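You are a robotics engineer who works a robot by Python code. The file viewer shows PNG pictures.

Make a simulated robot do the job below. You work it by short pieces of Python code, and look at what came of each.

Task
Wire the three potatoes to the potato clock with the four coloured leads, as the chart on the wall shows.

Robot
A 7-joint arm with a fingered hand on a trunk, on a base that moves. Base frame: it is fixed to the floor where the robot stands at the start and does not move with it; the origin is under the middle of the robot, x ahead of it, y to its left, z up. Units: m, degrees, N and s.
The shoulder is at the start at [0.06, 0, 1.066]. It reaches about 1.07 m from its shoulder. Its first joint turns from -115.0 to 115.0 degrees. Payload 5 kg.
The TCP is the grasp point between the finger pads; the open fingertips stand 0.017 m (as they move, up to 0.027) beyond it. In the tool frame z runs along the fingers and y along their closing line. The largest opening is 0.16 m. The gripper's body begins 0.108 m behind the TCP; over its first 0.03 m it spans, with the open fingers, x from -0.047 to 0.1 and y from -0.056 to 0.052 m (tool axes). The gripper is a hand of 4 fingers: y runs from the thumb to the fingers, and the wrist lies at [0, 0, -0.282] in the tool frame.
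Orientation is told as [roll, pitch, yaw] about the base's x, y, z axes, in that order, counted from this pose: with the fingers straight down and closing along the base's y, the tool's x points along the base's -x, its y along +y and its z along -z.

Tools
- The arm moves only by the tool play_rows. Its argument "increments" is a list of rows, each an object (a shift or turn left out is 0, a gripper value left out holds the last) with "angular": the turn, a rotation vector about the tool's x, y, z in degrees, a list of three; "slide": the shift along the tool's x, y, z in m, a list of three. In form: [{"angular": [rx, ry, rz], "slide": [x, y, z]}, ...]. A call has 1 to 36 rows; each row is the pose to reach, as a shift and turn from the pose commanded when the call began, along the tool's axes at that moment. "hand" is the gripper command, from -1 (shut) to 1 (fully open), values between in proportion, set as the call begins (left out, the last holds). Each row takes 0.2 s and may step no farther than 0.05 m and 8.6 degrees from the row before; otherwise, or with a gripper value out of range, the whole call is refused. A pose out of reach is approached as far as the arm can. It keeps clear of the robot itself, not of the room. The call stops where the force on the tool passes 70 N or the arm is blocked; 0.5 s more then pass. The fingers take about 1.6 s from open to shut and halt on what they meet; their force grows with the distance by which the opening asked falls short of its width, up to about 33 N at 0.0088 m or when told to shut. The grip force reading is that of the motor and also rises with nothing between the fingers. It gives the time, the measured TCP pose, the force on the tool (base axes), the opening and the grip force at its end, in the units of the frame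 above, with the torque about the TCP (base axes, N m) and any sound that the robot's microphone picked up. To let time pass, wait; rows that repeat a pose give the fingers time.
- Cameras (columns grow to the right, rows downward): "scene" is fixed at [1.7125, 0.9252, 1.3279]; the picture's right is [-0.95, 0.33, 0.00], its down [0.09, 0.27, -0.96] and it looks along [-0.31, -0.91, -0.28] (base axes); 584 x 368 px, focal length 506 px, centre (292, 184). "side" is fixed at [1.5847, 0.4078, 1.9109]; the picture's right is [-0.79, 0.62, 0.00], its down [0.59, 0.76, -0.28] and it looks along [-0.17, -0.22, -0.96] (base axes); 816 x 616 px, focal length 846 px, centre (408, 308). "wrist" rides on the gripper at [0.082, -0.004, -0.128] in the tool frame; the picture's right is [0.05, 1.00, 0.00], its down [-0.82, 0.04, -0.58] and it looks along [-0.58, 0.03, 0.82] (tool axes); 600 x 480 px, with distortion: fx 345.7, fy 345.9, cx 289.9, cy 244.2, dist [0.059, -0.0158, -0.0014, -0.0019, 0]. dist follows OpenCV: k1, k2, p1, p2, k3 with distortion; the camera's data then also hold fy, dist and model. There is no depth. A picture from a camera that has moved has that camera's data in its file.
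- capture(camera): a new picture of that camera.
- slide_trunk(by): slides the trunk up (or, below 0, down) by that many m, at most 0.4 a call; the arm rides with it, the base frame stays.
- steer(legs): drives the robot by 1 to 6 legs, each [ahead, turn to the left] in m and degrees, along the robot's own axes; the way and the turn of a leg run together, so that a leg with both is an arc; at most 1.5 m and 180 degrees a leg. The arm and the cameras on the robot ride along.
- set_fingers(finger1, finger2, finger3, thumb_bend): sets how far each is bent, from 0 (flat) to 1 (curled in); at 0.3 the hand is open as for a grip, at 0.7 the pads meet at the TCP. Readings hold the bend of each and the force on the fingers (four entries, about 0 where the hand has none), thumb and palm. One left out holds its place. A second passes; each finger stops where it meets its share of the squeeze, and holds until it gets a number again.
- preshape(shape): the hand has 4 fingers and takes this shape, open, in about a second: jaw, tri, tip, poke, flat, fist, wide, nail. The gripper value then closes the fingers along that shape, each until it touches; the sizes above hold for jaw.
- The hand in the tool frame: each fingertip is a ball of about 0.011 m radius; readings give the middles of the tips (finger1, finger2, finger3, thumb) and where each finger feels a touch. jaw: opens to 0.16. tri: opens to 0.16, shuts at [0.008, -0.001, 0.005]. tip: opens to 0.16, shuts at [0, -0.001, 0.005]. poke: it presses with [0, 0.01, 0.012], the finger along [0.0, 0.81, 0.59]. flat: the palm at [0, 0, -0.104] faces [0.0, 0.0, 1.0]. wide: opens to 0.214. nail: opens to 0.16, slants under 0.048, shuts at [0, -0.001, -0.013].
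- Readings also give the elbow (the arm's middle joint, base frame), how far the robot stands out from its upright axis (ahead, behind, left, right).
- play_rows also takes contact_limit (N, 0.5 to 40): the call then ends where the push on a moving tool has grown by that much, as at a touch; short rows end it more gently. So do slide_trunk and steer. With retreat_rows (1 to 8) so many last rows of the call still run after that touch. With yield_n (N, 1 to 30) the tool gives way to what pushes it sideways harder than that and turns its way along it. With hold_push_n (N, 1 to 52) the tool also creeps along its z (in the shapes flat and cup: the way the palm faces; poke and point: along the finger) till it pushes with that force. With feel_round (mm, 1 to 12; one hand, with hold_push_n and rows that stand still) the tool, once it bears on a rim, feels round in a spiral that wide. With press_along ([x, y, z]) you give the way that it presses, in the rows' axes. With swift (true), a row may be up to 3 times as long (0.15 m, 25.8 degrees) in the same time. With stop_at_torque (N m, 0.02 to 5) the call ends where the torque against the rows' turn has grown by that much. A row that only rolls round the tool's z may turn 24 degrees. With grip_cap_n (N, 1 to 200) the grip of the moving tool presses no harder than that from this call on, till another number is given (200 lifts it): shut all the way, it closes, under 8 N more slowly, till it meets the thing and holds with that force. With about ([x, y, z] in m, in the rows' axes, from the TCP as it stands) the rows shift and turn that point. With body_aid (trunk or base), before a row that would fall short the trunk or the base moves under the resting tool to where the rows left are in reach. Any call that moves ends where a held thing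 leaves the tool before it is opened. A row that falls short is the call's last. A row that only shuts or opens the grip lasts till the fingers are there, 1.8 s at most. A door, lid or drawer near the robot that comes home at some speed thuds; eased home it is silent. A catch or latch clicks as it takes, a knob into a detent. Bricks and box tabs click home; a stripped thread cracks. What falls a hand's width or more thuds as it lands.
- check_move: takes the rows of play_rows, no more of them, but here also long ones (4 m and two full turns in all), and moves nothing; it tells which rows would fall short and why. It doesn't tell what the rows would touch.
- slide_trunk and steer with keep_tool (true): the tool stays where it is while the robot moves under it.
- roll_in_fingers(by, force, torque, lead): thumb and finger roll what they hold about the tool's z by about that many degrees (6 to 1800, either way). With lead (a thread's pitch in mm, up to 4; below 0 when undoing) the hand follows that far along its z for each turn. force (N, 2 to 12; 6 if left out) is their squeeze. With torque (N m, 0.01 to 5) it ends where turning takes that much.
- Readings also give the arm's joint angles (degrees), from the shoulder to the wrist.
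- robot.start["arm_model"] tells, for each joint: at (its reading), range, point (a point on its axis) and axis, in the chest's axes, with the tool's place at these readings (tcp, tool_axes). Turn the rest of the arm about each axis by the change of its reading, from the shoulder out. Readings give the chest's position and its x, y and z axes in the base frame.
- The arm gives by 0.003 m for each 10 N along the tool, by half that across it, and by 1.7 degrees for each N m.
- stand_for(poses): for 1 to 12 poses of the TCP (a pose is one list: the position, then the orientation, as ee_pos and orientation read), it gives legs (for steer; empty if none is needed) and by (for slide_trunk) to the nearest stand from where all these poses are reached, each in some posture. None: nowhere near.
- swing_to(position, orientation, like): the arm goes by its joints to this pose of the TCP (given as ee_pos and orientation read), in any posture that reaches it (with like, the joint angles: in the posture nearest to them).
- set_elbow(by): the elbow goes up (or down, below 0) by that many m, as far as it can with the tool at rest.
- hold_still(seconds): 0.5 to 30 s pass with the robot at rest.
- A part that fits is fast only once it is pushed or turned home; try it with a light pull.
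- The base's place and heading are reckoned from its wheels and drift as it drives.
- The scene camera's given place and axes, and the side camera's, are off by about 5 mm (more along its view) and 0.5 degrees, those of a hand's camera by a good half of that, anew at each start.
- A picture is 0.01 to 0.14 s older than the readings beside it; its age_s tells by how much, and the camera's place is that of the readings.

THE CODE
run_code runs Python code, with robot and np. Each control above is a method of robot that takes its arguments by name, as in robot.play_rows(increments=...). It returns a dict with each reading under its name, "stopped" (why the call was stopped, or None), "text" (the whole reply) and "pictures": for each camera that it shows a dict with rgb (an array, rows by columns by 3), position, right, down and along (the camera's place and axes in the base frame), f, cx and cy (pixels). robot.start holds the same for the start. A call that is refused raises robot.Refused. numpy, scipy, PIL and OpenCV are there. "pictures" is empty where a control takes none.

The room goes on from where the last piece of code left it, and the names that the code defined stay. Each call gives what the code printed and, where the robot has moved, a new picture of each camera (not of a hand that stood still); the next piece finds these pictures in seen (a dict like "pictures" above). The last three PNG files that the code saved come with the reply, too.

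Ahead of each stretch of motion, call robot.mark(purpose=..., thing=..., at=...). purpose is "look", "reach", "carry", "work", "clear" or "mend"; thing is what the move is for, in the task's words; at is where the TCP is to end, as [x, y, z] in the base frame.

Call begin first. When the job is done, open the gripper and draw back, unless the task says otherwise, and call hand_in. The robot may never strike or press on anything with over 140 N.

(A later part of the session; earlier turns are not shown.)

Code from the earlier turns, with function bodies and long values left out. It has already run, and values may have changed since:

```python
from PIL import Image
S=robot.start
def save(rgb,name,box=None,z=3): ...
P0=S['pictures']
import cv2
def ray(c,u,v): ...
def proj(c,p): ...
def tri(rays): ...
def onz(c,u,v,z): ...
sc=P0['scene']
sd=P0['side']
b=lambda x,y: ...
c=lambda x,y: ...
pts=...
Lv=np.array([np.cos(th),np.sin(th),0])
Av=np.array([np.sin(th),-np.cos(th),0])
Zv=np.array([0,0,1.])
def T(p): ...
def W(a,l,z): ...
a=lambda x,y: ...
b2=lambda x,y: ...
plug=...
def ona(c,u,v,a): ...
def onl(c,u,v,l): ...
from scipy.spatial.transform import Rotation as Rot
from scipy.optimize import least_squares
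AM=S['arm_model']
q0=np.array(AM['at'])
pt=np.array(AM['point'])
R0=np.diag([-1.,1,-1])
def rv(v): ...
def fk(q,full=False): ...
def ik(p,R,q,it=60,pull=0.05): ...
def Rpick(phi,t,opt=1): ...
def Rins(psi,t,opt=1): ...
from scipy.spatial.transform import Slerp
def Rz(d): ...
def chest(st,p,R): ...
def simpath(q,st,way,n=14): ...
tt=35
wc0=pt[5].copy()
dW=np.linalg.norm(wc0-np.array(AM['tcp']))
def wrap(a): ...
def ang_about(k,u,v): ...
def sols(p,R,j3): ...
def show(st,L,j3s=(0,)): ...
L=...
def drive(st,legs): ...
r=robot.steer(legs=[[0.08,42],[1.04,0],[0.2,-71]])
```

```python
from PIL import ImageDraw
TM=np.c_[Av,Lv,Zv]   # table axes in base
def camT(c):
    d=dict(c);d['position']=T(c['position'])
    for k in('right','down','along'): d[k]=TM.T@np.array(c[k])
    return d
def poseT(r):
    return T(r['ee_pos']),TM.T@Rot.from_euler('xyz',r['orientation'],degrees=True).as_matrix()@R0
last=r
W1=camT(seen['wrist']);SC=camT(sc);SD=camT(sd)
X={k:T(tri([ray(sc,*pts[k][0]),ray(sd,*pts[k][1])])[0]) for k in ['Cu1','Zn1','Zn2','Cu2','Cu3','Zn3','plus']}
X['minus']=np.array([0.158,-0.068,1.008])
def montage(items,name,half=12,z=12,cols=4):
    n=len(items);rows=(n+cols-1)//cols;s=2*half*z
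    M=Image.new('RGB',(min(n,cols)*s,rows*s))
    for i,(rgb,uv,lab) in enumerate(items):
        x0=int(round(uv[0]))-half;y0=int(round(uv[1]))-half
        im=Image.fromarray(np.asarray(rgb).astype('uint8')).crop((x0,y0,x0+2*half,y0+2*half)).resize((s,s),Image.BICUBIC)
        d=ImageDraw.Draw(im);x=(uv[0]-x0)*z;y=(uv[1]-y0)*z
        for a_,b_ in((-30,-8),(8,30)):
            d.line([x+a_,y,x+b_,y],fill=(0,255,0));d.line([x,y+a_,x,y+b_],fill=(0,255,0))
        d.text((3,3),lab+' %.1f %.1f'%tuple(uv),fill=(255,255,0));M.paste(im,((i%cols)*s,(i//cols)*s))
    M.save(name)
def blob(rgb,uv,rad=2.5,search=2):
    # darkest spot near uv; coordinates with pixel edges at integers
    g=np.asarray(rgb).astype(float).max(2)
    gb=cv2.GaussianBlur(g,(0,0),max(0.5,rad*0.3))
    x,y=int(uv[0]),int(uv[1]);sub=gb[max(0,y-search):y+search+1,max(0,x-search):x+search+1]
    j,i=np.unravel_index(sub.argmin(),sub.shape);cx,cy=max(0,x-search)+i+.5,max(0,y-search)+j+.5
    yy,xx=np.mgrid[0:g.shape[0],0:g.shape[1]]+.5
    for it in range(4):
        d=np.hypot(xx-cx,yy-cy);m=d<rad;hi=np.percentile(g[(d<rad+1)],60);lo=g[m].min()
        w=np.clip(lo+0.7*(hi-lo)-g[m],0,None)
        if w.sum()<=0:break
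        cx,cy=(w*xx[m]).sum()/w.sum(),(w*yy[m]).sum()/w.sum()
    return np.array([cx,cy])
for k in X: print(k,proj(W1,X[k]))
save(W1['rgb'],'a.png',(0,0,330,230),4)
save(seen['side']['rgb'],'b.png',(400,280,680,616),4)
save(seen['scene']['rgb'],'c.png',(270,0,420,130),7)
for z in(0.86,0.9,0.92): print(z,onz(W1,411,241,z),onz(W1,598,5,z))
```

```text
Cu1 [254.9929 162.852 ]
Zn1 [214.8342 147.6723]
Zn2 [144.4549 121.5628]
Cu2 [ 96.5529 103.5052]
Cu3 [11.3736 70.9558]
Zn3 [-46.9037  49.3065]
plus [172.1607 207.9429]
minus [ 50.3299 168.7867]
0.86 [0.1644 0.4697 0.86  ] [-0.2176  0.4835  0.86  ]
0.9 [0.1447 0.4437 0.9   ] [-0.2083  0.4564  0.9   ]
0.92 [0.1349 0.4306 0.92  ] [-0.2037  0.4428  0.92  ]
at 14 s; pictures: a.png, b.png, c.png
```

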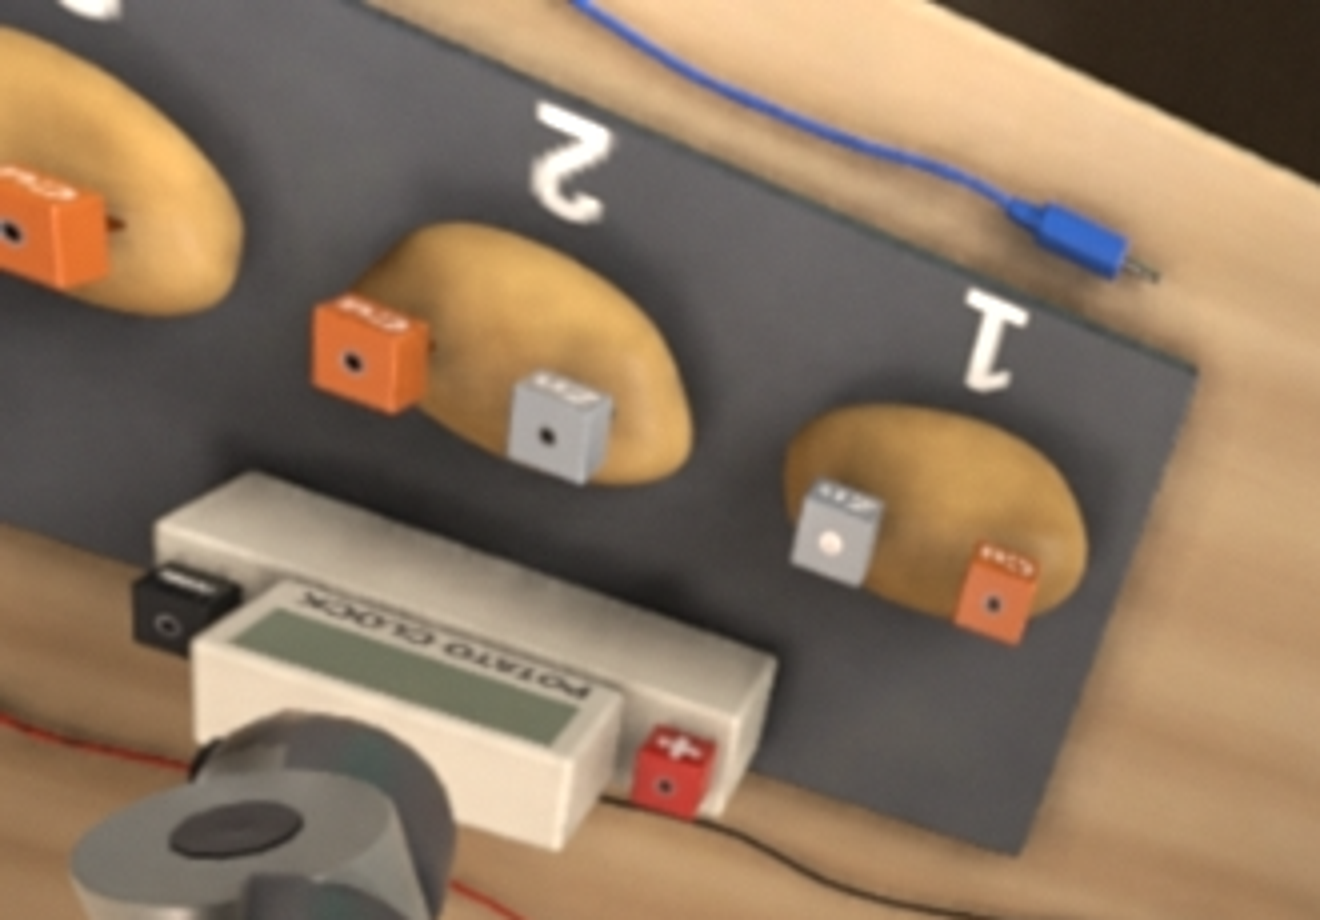

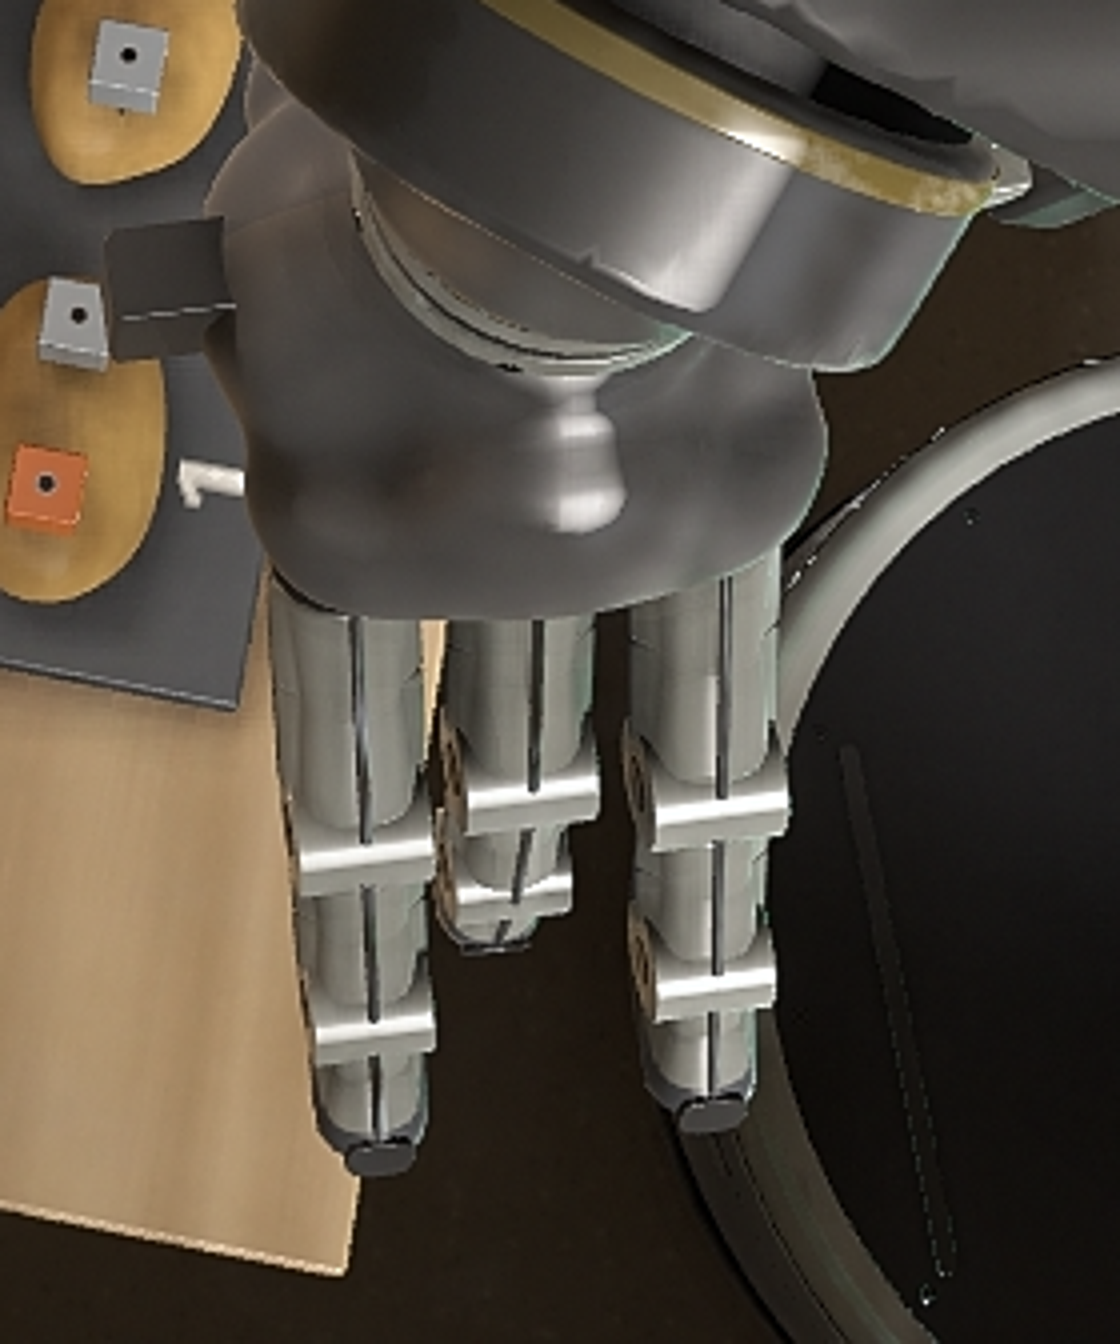

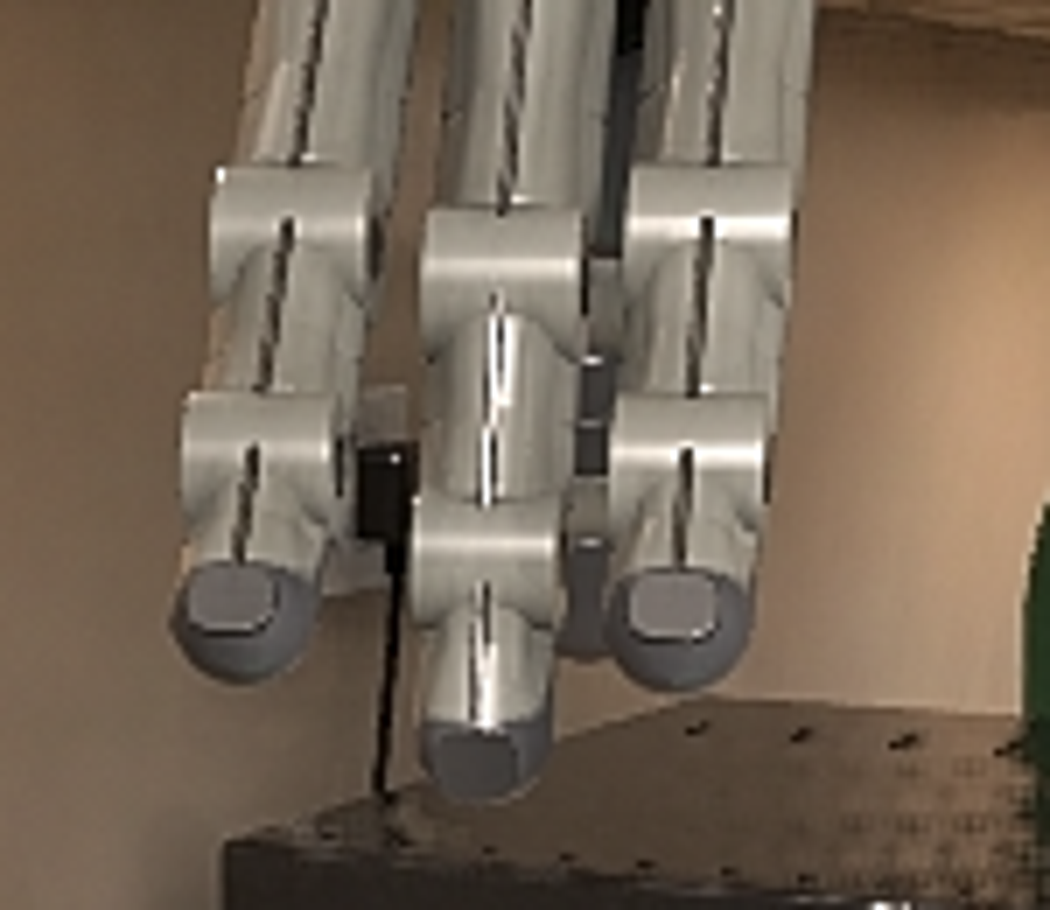

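```python
CAM={'scene':SC,'side':SD};STAND={};OBS=[]
def addw(name,c,stand): CAM[name]=camT(c);STAND[name]=stand
addw('w1',seen['wrist'],1)
items=[]
for k in ['Cu1','Zn1','Zn2','Cu2','Cu3','Zn3','plus']:
    uv=blob(sd['rgb'],pts[k][1],2.8,1) if k!='plus' else np.array(pts[k][1]);OBS.append(('side',k,uv,0.25));items.append((sd['rgb'],uv,k))
OBS.append(('side','minus',np.array(c(307.5,336)),0.3));items.append((sd['rgb'],OBS[-1][2],'minus'))
for k in ['Cu1','Zn1','Zn2','Cu2','Cu3','Zn3','plus']:
    uv=blob(sc['rgb'],pts[k][0],1.8,1);OBS.append(('scene',k,uv,0.35));items.append((sc['rgb'],uv,k))
for k,p in {'Cu1':(993,604),'Zn1':(830,543),'Zn2':(547,436),'Cu2':(353,362),'Cu3':(12,231),'plus':(665,786),'minus':(167,625)}.items():
    uv=np.array(p)/4
    if k not in('Zn1','minus'):uv=blob(W1['rgb'],uv,2.8,1)
    OBS.append(('w1',k,uv,0.35));items.append((W1['rgb'],uv,k))
for k in ['boardFL','boardBL','boardFR','tabFR','clkTopFL','clkTopBL','clkTopFR']:
    OBS.append(('scene',k,np.array(pts[k][0]),0.7));OBS.append(('side',k,np.array(pts[k][1]),0.7));X[k]=T(tri([ray(sc,*pts[k][0]),ray(sd,*pts[k][1])])[0])
OBS+= [('w1','boardFL',np.array([1196,374])/4,0.7),('w1','boardBL',np.array([1018,855])/4,0.7),('w1','clkTopFL',np.array([570,762])/4,0.9),('w1','clkTopBL',np.array([555,849])/4,0.9),('w1','clkTopFR',np.array([193,643])/4,0.9)]
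OBS+= [('scene','tBL',np.array([43,315.]),1),('side','tBL',np.array([83,517.]),1),('w1','tBL',np.array([290,322.]),1),('scene','tBR',np.array([257,205.]),1),('side','tBR',np.array([213,72.]),1),('side','tFL',np.array([486,598.]),1),('w1','tFL',np.array([423,90.]),1)]
X['tBL']=np.array([.41,.333,.92]);X['tBR']=np.array([.41,-.252,.92]);X['tFL']=np.array([-.053,.333,.92])
montage(items,'a.png',10,10,6)
PAR={'scene':np.zeros(6),'side':np.zeros(6),'mount':np.zeros(6),'st1':np.zeros(6)}
def adj(c,d):
    C=np.c_[c['right'],c['down'],c['along']];C2=C@rv(d[3:]);o=dict(c)
    o['position']=c['position']+C@d[:3];o['right'],o['down'],o['along']=C2.T;return o
def st_apply(d,p): return rv(d[3:])@(p-np.array([0,0,1.]))+np.array([0,0,1.])+d[:3]
def st_inv(d,p): return rv(d[3:]).T@(p-np.array([0,0,1.])-d[:3])+np.array([0,0,1.])
def wcam(c,stand,P=None):
    P=P or PAR;o=adj(c,P['mount']);d=P['st%d'%stand];o['position']=st_apply(d,o['position'])
    for k in('right','down','along'):o[k]=rv(d[3:])@o[k]
    return o
def cam(n,P=None):
    P=P or PAR
    if n in('scene','side'):return adj(CAM[n],P[n])
    o=wcam(CAM[n],STAND[n],P)
    return adj(o,P[n]) if n in P else o
SOCK=['Cu1','Zn1','Zn2','Cu2','Cu3','Zn3','plus','minus']
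def BA(verbose=True):
    for n in STAND: PAR.setdefault(n,np.zeros(6))
    pk=list(PAR);xk=sorted({o[1] for o in OBS})
    def un(v): return {k:v[6*i:6*i+6] for i,k in enumerate(pk)},{k:v[6*len(pk)+3*i:6*len(pk)+3*i+3] for i,k in enumerate(xk)}
    d=np.radians
    def f(v):
        P,Y=un(v);C={n:cam(n,P) for n in CAM};e=[(proj(C[n],Y[k])-uv)/s for n,k,uv,s in OBS]
        for k in pk:
            sg={'scene':[.004,.004,.007]+[d(.4)]*3,'side':[.004,.004,.007]+[d(.4)]*3,'mount':[.002,.002,.004]+[d(.25)]*3}.get(k)
            if sg is None: sg=[.03,.03,.0003,d(.03),d(.03),d(2)] if k.startswith('st') else [.0002]*3+[d(.03)]*3
            e.append(P[k]/np.array(sg))
        zs=np.array([Y[k][2] for k in SOCK[:6]]);e.append((zs-zs.mean())/0.0004)
        for g in(['boardFL','boardBL','boardFR'],['tBL','tBR','tFL','tabFR'],['clkTopFL','clkTopBL','clkTopFR'],['plus','minus']):
            zs=np.array([Y[k][2] for k in g]);e.append((zs-zs.mean())/0.0006)
        return np.concatenate(e)
    v0=np.concatenate([PAR[k] for k in pk]+[X[k] for k in xk]);s=least_squares(f,v0,x_scale=0.01,loss='soft_l1',f_scale=2,max_nfev=25)
    P,Y=un(s.x);PAR.update(P);X.update(Y)
    if verbose:
        for k in pk:
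            if k not in STAND:print(k,np.round(P[k][:3]*1000,1),np.round(np.degrees(P[k][3:]),2))
        for k in xk:print(k,X[k])
    for n,k,uv,sg in OBS:
        e=proj(cam(n),X[k])-uv
        if np.linalg.norm(e)>2.5*sg:print('res',n,k,np.round(e,1))
BA()
```

```text
scene [-0.3  1.5  3.8] [-0.61 -0.11  0.18]
side [ 0.6  0.3 -2.1] [0.07 0.05 0.01]
mount [ 0.   0.2 -0.9] [-0.25 -0.05 -0.03]
st1 [3.9 9.7 0. ] [ 0.  -0.  -0.4]
Cu1 [0.0653 0.1437 0.9947]
Cu2 [ 0.0652 -0.0295  0.9945]
Cu3 [ 0.0649 -0.1064  0.9945]
Zn1 [0.0652 0.0955 0.9945]
Zn2 [0.0651 0.0185 0.9946]
Zn3 [ 0.0646 -0.1543  0.995 ]
boardBL [0.1888 0.1838 0.9191]
boardFL [0.0005 0.1834 0.9196]
boardFR [ 0.001  -0.1932  0.9193]
clkTopBL [0.1753 0.0437 1.0238]
clkTopFL [0.1438 0.0428 1.0236]
clkTopFR [ 0.1446 -0.0543  1.0237]
minus [ 0.1599 -0.0755  0.9951]
plus [0.1602 0.0646 0.9955]
tBL [0.4162 0.3323 0.9042]
tBR [ 0.415  -0.263   0.9042]
tFL [-0.0568  0.3329  0.9042]
tabFR [-0.0558 -0.2645  0.9043]
res scene Zn3 [-0.7  2. ]
at 14 s; pictures: a.png
```

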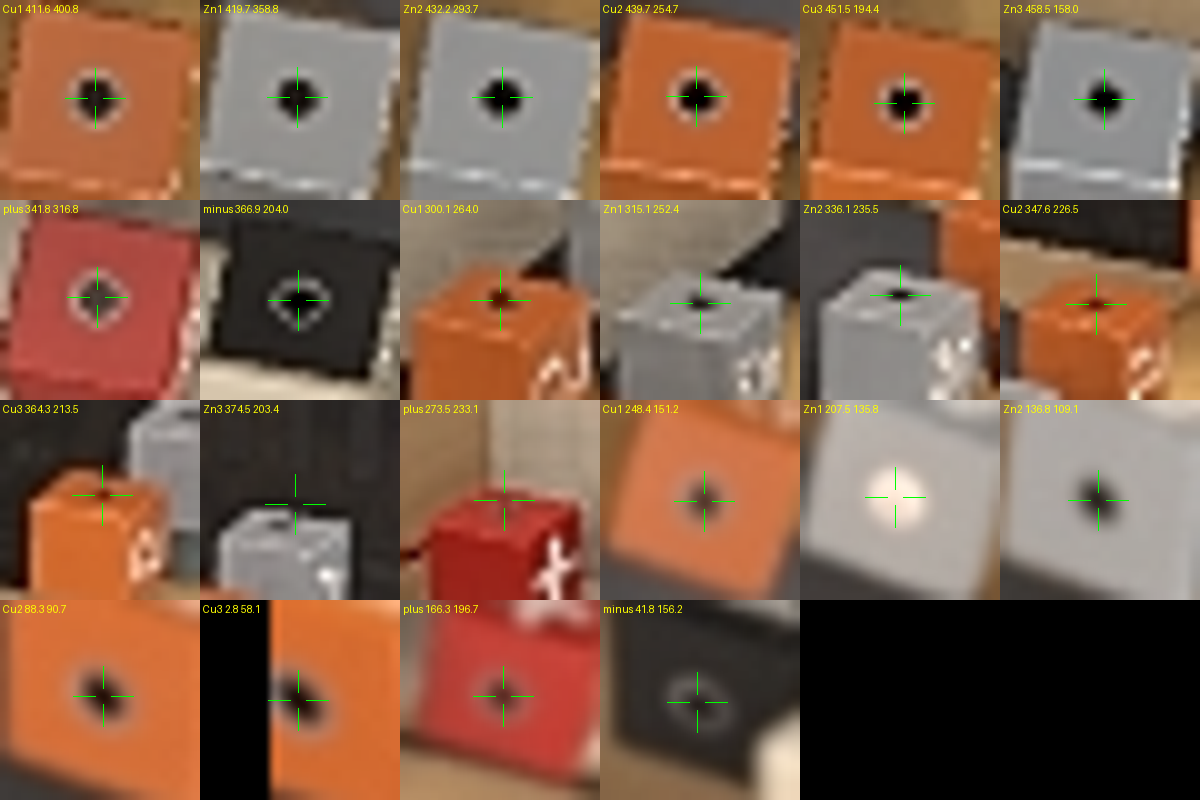

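```python
OBS=[o if not(o[0]=='scene' and o[1]=='Zn3') else ('scene','Zn3',np.array([373.4,205.5]),0.35) for o in OBS]
BA(False)
ZT=X['tBL'][2]
for k,v in plug.items(): print(k,*[onz(cam('side'),*q,ZT+0.006) for q in v])
stand=1
def now(r=None):
    p,R=poseT(r or last);d=PAR['st%d'%stand];return st_apply(d,p),rv(d[3:])@R
def torows(poses):
    p0,Rr=now();return [{'slide':[float(x) for x in Rr.T@(p-p0)],'angular':[float(x) for x in np.degrees(Rot.from_matrix(Rr.T@R).as_rotvec())]} for p,R in poses]
from scipy.interpolate import CubicSpline,PchipInterpolator
from scipy.spatial.transform import RotationSpline
def resample(dense,dp=0.04,da=7.5,ease=True):
    P=np.array([d[0] for d in dense]);Rs=Rot.from_matrix(np.array([d[1] for d in dense]))
    ds=np.maximum(np.linalg.norm(np.diff(P,axis=0),axis=1)/dp,np.degrees((Rs[:-1].inv()*Rs[1:]).magnitude())/da)+1e-9
    s=np.r_[0,np.cumsum(ds)];tot=s[-1]
    n=int(np.ceil(tot+(2 if ease else 0)));w=np.ones(n)
    if ease:
        for i,f in enumerate((0.35,0.7)):
            if i<n: w[i]=min(w[i],f);w[n-1-i]=min(w[n-1-i],f)
    u=np.minimum(np.cumsum(w)/w.sum()*tot,tot);sl=Slerp(s,Rs)
    return [(np.array([np.interp(x,s,P[:,i]) for i in range(3)]),sl(x).as_matrix()) for x in u]
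def path(way,dp=0.04,da=7.5,ease=True):
    way=[now()]+[(np.array(p,float),R) for p,R in way]
    P=np.array([w[0] for w in way]);Rs=Rot.from_matrix(np.array([w[1] for w in way]))
    t=np.r_[0,np.cumsum(np.maximum(np.linalg.norm(np.diff(P,axis=0),axis=1)/dp,np.degrees((Rs[:-1].inv()*Rs[1:]).magnitude())/da)+1e-6)]
    u=np.linspace(0,t[-1],200);Pp=PchipInterpolator(t,P)(u);Rr=Slerp(t,Rs)(np.minimum(u,t[-1])).as_matrix()
    return resample(list(zip(Pp,Rr)),dp,da,ease)
def rep(r):
    p,R=now(r);print('stop',r['stopped'],'| p',p,'| F',TM.T@np.array(r['wrist_force']),'| w',r['gripper_width'],'g',r['grasp_force'],'| ff',r['finger forces'],'| q',r['joint angles'])
    print('   tips',r['fingertips'],{k:v for k,v in r.items() if k not in S and k not in('pictures',)})
def run(poses,**kw):
    global last
    while poses:
        part,poses=poses[:36],poses[36:]
        last=robot.play_rows(increments=torows(part),**kw)
        if last['stopped']:break
    rep(last);return last
def chk(poses):
    r=robot.check_move(increments=torows(poses[:36]));print(len(poses),r['text'][:700])
def mark(purpose,thing,p):
    q=st_inv(PAR['st%d'%stand],np.array(p,float));robot.mark(purpose=purpose,thing=thing,at=[float(x) for x in W(*q)])
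def Rgrip(phi,t,opt=1,roll=3):
    R=Rpick(phi,t,opt);p=np.array([np.cos(np.radians(phi)),np.sin(np.radians(phi)),0])
    sg=np.sign(np.cross(p,R[:,1])[2]);return rv(p*np.radians(roll)*sg)@R
tg=(np.array([-0.025,-0.15,1.06]),Rgrip(-91,35))
ps=path([tg]);chk(ps)
mark('reach','right plug of the blue lead',tg[0])
r=run(ps,hand=-0.7)
```

```text
yR [ 0.3725 -0.1449  0.9122] [ 0.3723 -0.1329  0.9122] [ 0.3721 -0.1057  0.9122]
rR [ 0.2642 -0.2254  0.9122] [ 0.2653 -0.2141  0.9122] [ 0.268  -0.187   0.9122]
kR [ 0.2446 -0.1079  0.9122] [ 0.2433 -0.0961  0.9122] [ 0.2406 -0.0697  0.9122]
yL [0.3719 0.2626 0.9122] [0.3719 0.2489 0.9122] [0.3719 0.2226 0.9122]
rL [0.3139 0.1785 0.9122] [0.3123 0.1643 0.9122] [0.3092 0.1384 0.9122]
kL [0.2135 0.298  0.9122] [0.2146 0.2837 0.9122] [0.2169 0.2582 0.9122]
bR [-0.0331 -0.2427  0.9122] [-0.0326 -0.2323  0.9122] [-0.032  -0.2034  0.9122]
bL [-0.02    0.1642  0.9122] [-0.0204  0.1507  0.9122] [-0.0211  0.1239  0.9122]
13 every row is in reach
fingertips at the last pose, as now bent (base frame): [[1.098, 0.236, 1.096], [1.129, 0.219, 1.06], [1.134, 0.269, 1.062], [1.249, 0.081, 1.052]]
stop None | p [-0.0235 -0.15    1.059 ] | F [ 0.1791 -0.5549  0.8   ] | w 0.0227 g 0.0 | ff [0.0, 0.1, 0.0, 0.0, 0.0, 0.0] | q [25.5, 31.2, -7.3, 111.2, -61.6, 51.0, -169.2]
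   tips [[0.0303, 0.1257, -0.0159], [-0.0005, 0.0203, 0.0062], [-0.0302, 0.1256, -0.016], [0.0008, -0.0251, 0.004]] {"joints allow a turn about the tool's z of": [360.0, 0.0]}
at 17 s; pictures: scene, wrist, side
```

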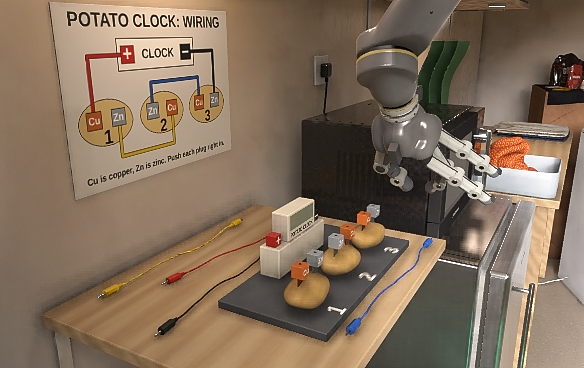

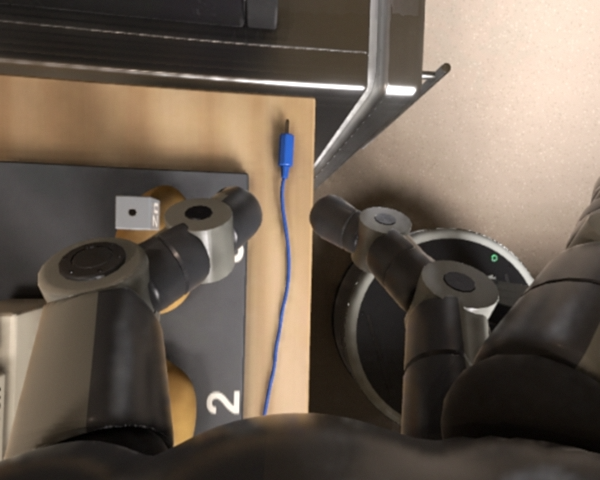

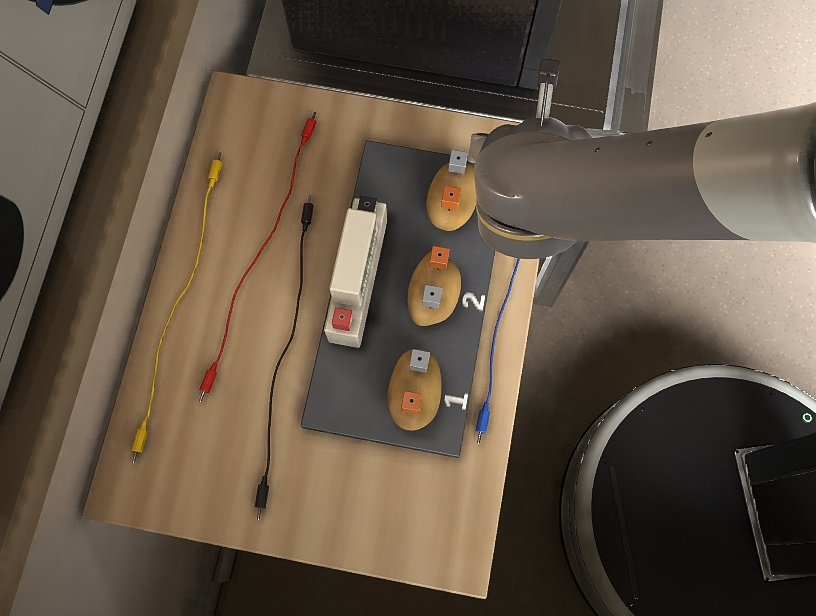

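```python
addw('w2',seen['wrist'],1)
def toolcam(c,r):
    p,R=now(r);o=wcam(camT(c),stand);o['position']=R.T@(o['position']-p)
    for k in('right','down','along'):o[k]=R.T@o[k]
    return o
TC=toolcam(seen['wrist'],last);print(TC['position'],TC['right'],TC['down'],TC['along'])
def onx(c,u,v,x):
    o,d=ray(c,u,v);return o+d*(x-o[0])/d[0]
for n,uv,x in[('thumb dip',(198,212),.012),('thumb pip',(93,260),.013),('f dip',(383,218),.0115),('f pip',(460,281),.0125)]: print(n,onx(TC,*uv,x))
print([proj(TC,t) for t in last['fingertips']])
for k in X: print(k,proj(cam('w2'),X[k]))
save(seen['wrist']['rgb'],'a.png',(100,80,400,270),4.5)
```

```text
[ 0.0822 -0.003  -0.1292] [0.0519 0.9987 0.0008] [-0.8125  0.0428 -0.5812] [-0.5805  0.0295  0.8137]
thumb dip [ 0.012  -0.0352 -0.012 ]
thumb pip [ 0.013  -0.0594 -0.045 ]
f dip [ 0.0115  0.0382 -0.0092]
f pip [ 0.0125  0.0536 -0.0474]
[array([648.3201, 191.78  ]), array([331.4846, 221.2506]), array([559.7867, 312.2479]), array([231.3384, 216.7713])]
Cu1 [114.2937 731.0415]
Zn1 [116.7011 648.2999]
Zn2 [121.9701 513.3918]
Cu2 [125.4048 430.1034]
Cu3 [130.1412 300.1102]
Zn3 [131.7504 219.9321]
plus [-62.3516 609.6131]
minus [-53.756  356.0183]
boardFL [234.6057 644.6454]
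boardBL [-16.6207 665.0978]
boardFR [246.7642 180.5536]
tabFR [313.8188 104.5897]
clkTopFL [-75.8669 621.6272]
clkTopBL [-146.5261  625.9269]
clkTopFR [-73.2798 419.7859]
tBL [-193.4083  722.2785]
tBR [-314.067    66.0209]
tFL [298.2897 791.6631]
at 17 s; pictures: a.png
```

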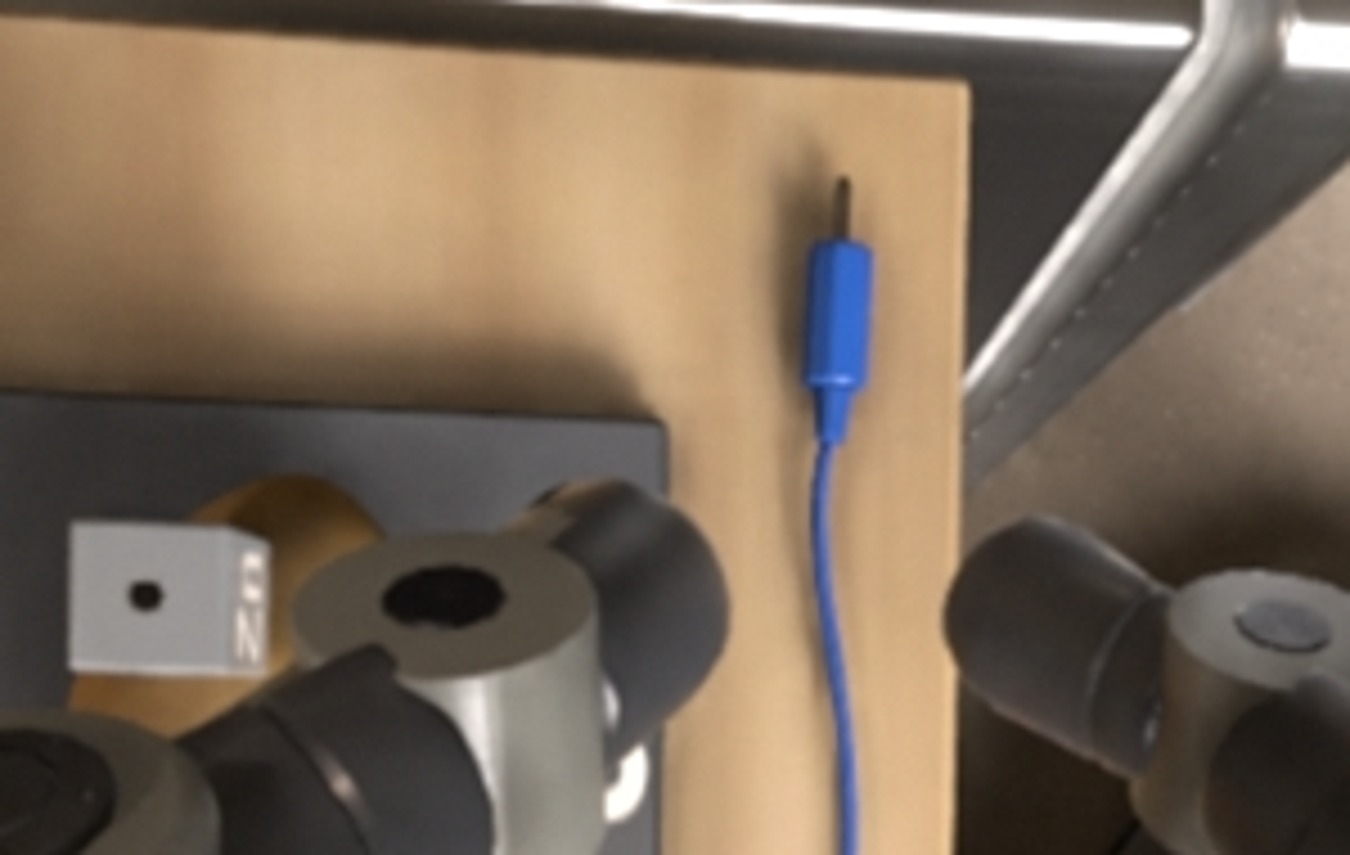

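```python
g=lambda x,y:np.array([100+x/4.5,80+y/4.5])
OBS+=[('w2','Zn3',blob(seen['wrist']['rgb'],g(145,596),5,1),0.3),('w2','boardFR',g(664,424),0.7),('w2','tabFR',g(968,83),0.7)]
BA()
ZT=X['tBL'][2]
for q in [g(843,176),g(841,243),g(835,388)]: print(onz(cam('w2'),*q,ZT+0.0052))
for q in plug['bR']: print(onz(cam('side'),*q,ZT+0.0052))
```

```text
scene [-0.3  1.8  3.6] [-0.48 -0.03  0.15]
side [ 0.6 -0.  -3.6] [ 0.23  0.07 -0.06]
mount [-1.2  1.  -1.7] [-0.29 -0.2  -0.05]
st1 [2.8 9.  0. ] [ 0.   -0.   -0.29]
Cu1 [0.0654 0.1409 0.9953]
Cu2 [ 0.0655 -0.0327  0.9952]
Cu3 [ 0.0653 -0.1098  0.9952]
Zn1 [0.0654 0.0926 0.9951]
Zn2 [0.0654 0.0155 0.9953]
Zn3 [ 0.0653 -0.1578  0.9954]
boardBL [0.1892 0.181  0.9195]
boardFL [0.0006 0.1806 0.9199]
boardFR [ 0.0012 -0.1978  0.9197]
clkTopBL [0.1757 0.041  1.0248]
clkTopFL [0.1441 0.0401 1.0246]
clkTopFR [ 0.145  -0.0573  1.0247]
minus [ 0.1605 -0.0786  0.996 ]
plus [0.1606 0.0618 0.9964]
tBL [0.4165 0.3301 0.905 ]
tBR [ 0.4164 -0.2669  0.905 ]
tFL [-0.057  0.33   0.905]
tabFR [-0.0559 -0.269   0.9051]
[-0.0315 -0.2482  0.9102]
[-0.0314 -0.2356  0.9102]
[-0.0309 -0.2079  0.9102]
[-0.0326 -0.2485  0.9102]
[-0.0322 -0.238   0.9102]
[-0.0315 -0.2089  0.9102]
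at 17 s; pictures: none, as the robot has not moved
```

```python
def pinch(r=None):
    t=np.array((r or last)['fingertips']);return (t[1]+t[3])/2
PC=np.array([0,-0.002,0.005])
Rg=Rgrip(-91,35,1,3)
G=np.array([-0.0312,-0.2175,ZT+0.011])
tg=(G+[0,0,0.025]-Rg@PC,Rg)
ps=path([tg],dp=0.035);chk(ps)
mark('reach','right plug of the blue lead',G-Rg@PC)
r=run(ps)
p,R=now();print(p+R@pinch())
```

```text
6 every row is in reach
fingertips at the last pose, as now bent (base frame): [[1.044, 0.201, 0.983], [1.12, 0.13, 0.942], [1.08, 0.234, 0.949], [1.151, 0.096, 0.942]]
stop None | p [-0.0339 -0.2158  0.9467] | F [0.5549 0.1791 0.2   ] | w 0.0227 g 0.0 | ff [0.1, 0.0, 0.0, 0.0, 0.0, 0.0] | q [29.3, 45.6, -11.7, 108.4, -66.9, 35.4, -156.1]
   tips [[0.0291, 0.1249, -0.0145], [-0.0001, 0.0224, 0.0061], [-0.03, 0.1248, -0.0146], [0.0001, -0.0241, 0.0041]] {"joints allow a turn about the tool's z of": [360.0, -20.0]}
[-0.0333 -0.2188  0.9425]
at 19 s; pictures: scene, wrist, side
```

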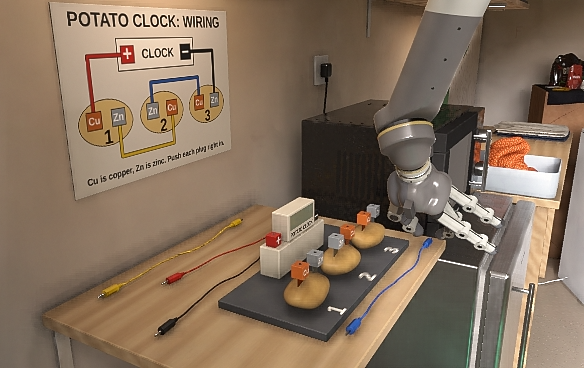

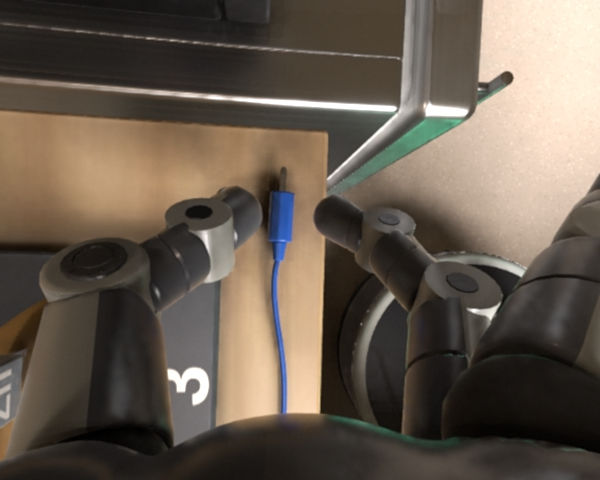

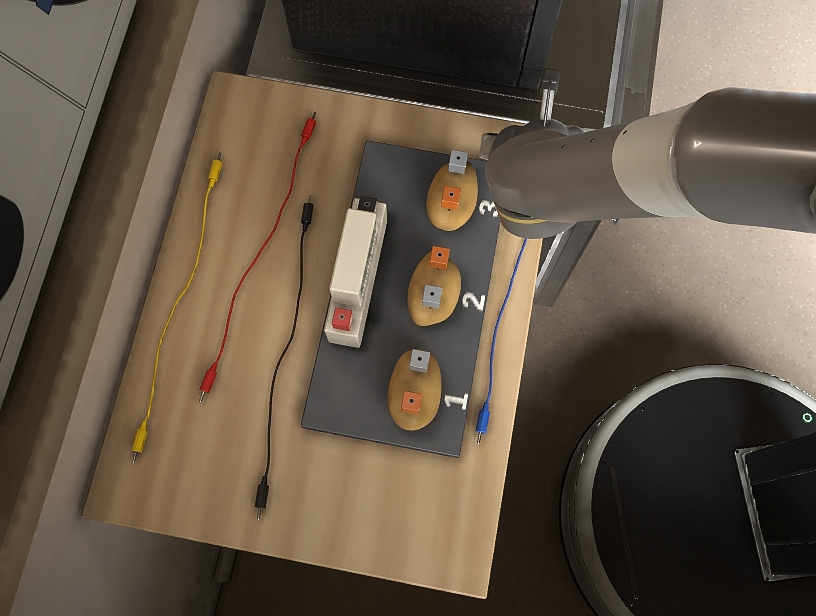

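```python
addw('w3',seen['wrist'],1)
def zoom(rgb,name,box,z,marks=(),grid=10):
    im=Image.fromarray(np.asarray(rgb).astype('uint8')).crop(box);im=im.resize((int(im.width*z),int(im.height*z)),Image.BICUBIC);d=ImageDraw.Draw(im)
    for x in range(-(-box[0]//grid)*grid,box[2],grid): d.line([(x-box[0])*z,0,(x-box[0])*z,8],fill=(255,255,0));d.text(((x-box[0])*z+2,8),str(x),fill=(255,255,0))
    for y in range(-(-box[1]//grid)*grid,box[3],grid): d.line([0,(y-box[1])*z,8,(y-box[1])*z],fill=(255,255,0));d.text((10,(y-box[1])*z-4),str(y),fill=(255,255,0))
    for m in marks:
        m=(np.atleast_2d(m)-box[:2])*z
        if len(m)==1: x,y=m[0];d.line([x-5,y,x+5,y],fill=(0,255,0));d.line([x,y-5,x,y+5],fill=(0,255,0))
        else: d.line([tuple(t) for t in m],fill=(0,255,0))
    im.save(name)
LB,LP,RB=0.026,0.014,0.006
def plugmodel(c,F,d,up=np.array([0,0,1.])):
    # F: centre of the body's front face, d: pin direction
    u=np.cross(d,up);u/=np.linalg.norm(u);v=np.cross(u,d);an=np.radians(np.arange(0,361,60));an2=np.radians(np.arange(0,361,30))
    ring=lambda C,r,A:np.array([proj(c,C+r*(np.cos(t)*u+np.sin(t)*v)) for t in A])
    return [ring(F,RB,an),ring(F-LB*d,RB,an),np.array([proj(c,F),proj(c,F+LP*d)]),proj(c,F+LP*d)]
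def dirv(phi,el=0): return np.array([np.cos(np.radians(phi))*np.cos(np.radians(el)),np.sin(np.radians(phi))*np.cos(np.radians(el)),np.sin(np.radians(el))])
cw=cam('w3');F=np.array([-0.0314,-0.2345,ZT+0.0052])
zoom(seen['wrist']['rgb'],'a.png',(235,150,345,270),9,plugmodel(cw,F,dirv(-91)))
print(proj(cw,X['tabFR']))
```

```text
[328.896  133.2566]
at 19 s; pictures: a.png
```

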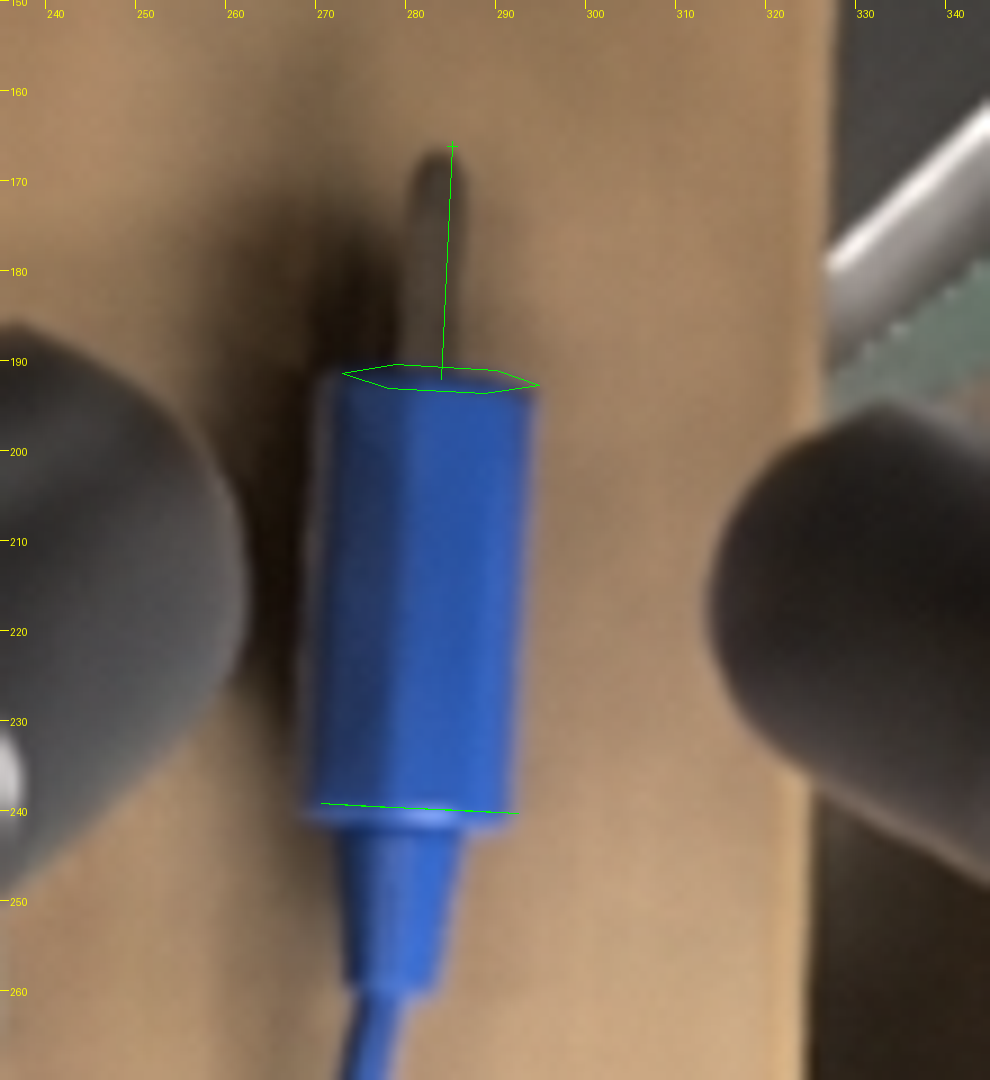

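```python
LB,LP,RB=0.027,0.0135,0.0065
PC=np.array([0,-0.0012,0.0051])
G=np.array([-0.0303,-0.2172,ZT+0.011])
ps=[(G+[0,0,h]-Rg@PC,Rg) for h in (0.018,0.011,0.006,0.003,0.001,-0.001,-0.003)]
r=run(ps,contact_limit=3)
p,R=now();print(p+R@pinch(),[ (p+R@np.array(t))[2] for t in last['fingertips']]);print(r['text'])
```

```text
stop stopped in row 3: the force on the tool changed by as much as was asked; the commanded pose now lies on the row's line, as far along as the tool got | p [-0.0306 -0.2135  0.9324] | F [ 0.5271 -0.4606 -0.2   ] | w 0.0235 g 0.0 | ff [0.0, 0.0, 0.0, 0.0, 0.8, 0.0] | q [29.0, 47.5, -11.8, 107.3, -66.9, 35.2, -154.7]
   tips [[0.0291, 0.1249, -0.0145], [-0.0001, 0.0224, 0.0061], [-0.03, 0.1248, -0.0146], [-0.0008, -0.0253, 0.0041]] {'touch': [None, None, None, [-0.0078, -0.0279, 0.0191]], "joints allow a turn about the tool's z of": [360.0, -20.0], 'stopped in row 3': "the force on the tool changed by as much as was asked; the commanded pose now lies on the row's line, as far along as the tool got"}
[-0.0295 -0.2161  0.9279] [np.float64(0.9671216296396049), np.float64(0.9284552287872071), np.float64(0.9335560071500768), np.float64(0.9273063971128422)]
clock: 20.4
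ee_pos: [1.1404, 0.1156, 0.9324]
orientation: [3.5, 34.7, 42.2]
wrist_force: [0.0, -0.7, -0.2]
moment: [0.0, 0.01, 0.02]
gripper_width: 0.0235
grasp_force: 0.0
shape: tip
bend: [0.01, 0.64, 0.01, 0.64]
finger forces: [0.0, 0.0, 0.0, 0.0, 0.8, 0.0]
fingertips: [[0.0291, 0.1249, -0.0145], [-0.0001, 0.0224, 0.0061], [-0.03, 0.1248, -0.0146], [-0.0008, -0.0253, 0.0041]]
touch: [-, -, -, [-0.0078, -0.0279, 0.0191]]
joint angles: [29.0, 47.5, -11.8, 107.3, -66.9, 35.2, -154.7]
elbow: [1.2372, 0.4214, 1.4958]
joints allow a turn about the tool's z of: [360.0, -20.0]
trunk travel left (down, up): [-0.873, 0.117]
robot x, y, heading: [1.0331, 0.7233, -30.5]
stands out: [0.523, 0.302, 0.345, 0.502]
chest position: [1.0316, 0.7224, 1.2639]
chest axes: [[0.8638, -0.5039, 0.0], [0.5039, 0.8638, 0.0], [0.0, 0.0, 1.0]]
stopped in row 3: the force on the tool changed by as much as was asked; the commanded pose now lies on the row's line, as far along as the tool got
at 20 s; pictures: scene, wrist, side
```

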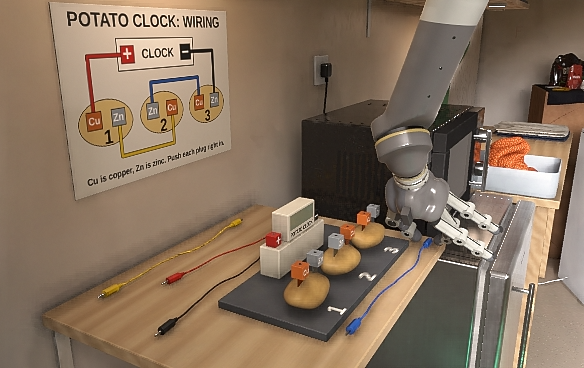

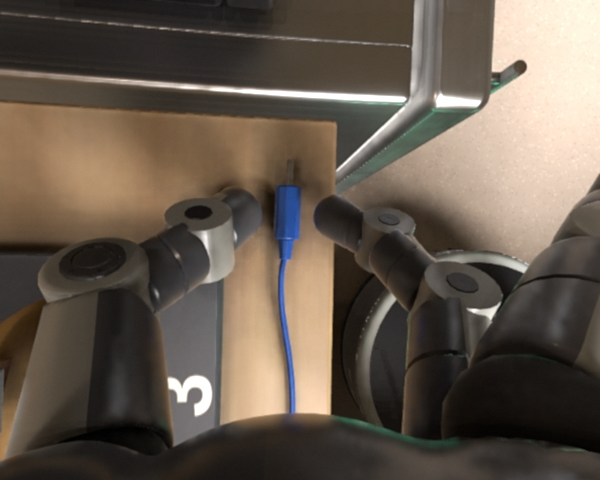

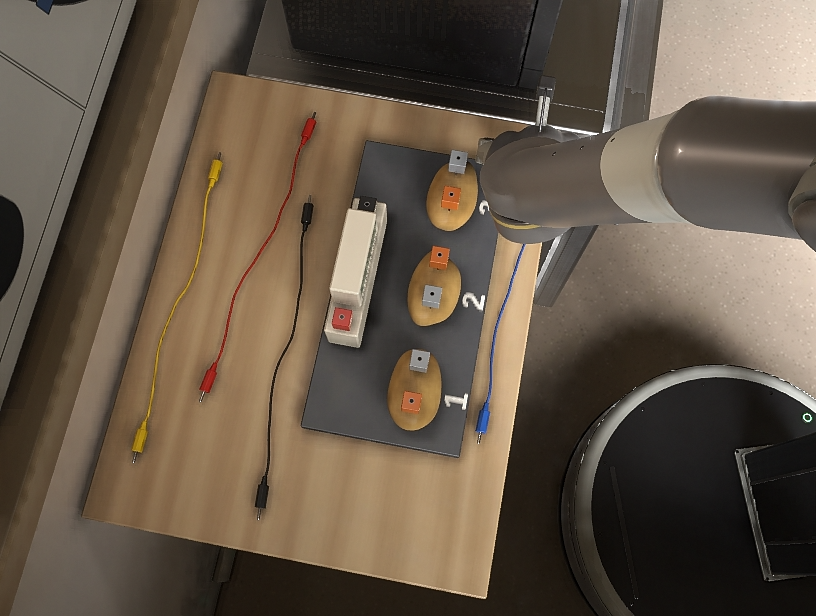

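```python
addw('w4',seen['wrist'],1);r4=last
p,R=now();print('touch',p+R@np.array(last['touch'][3]))
TC=toolcam(seen['wrist'],last)
def ball(c,C,r=0.011):
    d=C-c['position'];d/=np.linalg.norm(d);u=np.cross(d,[0.3,0.2,0.9]);u/=np.linalg.norm(u);v=np.cross(d,u)
    return np.array([proj(c,C+r*(np.cos(t)*u+np.sin(t)*v)) for t in np.linspace(0,2*np.pi,40)])
tp=np.array(last['fingertips'])
gam=lambda im,g=0.6:(255*(np.asarray(im)/255.)**g)
zoom(gam(seen['wrist']['rgb']),'a.png',(160,110,420,280),5,[ball(TC,tp[1]),ball(TC,tp[3]),proj(TC,np.array(last['touch'][3]))])
cs=cam('scene')
zoom(gam(seen['scene']['rgb']),'b.png',(380,190,500,275),11,[ball(cs,p+R@t) for t in tp]+[proj(cs,p+R@np.array(last['touch'][3]))])
zoom(gam(P0['wrist']['rgb']),'c.png',(0,120,600,320),2.3,[ball(TC,np.array(t)) for t in S['fingertips']],50)
```

```text
touch [-0.0039 -0.2186  0.9109]
at 20 s; pictures: a.png, b.png, c.png
```

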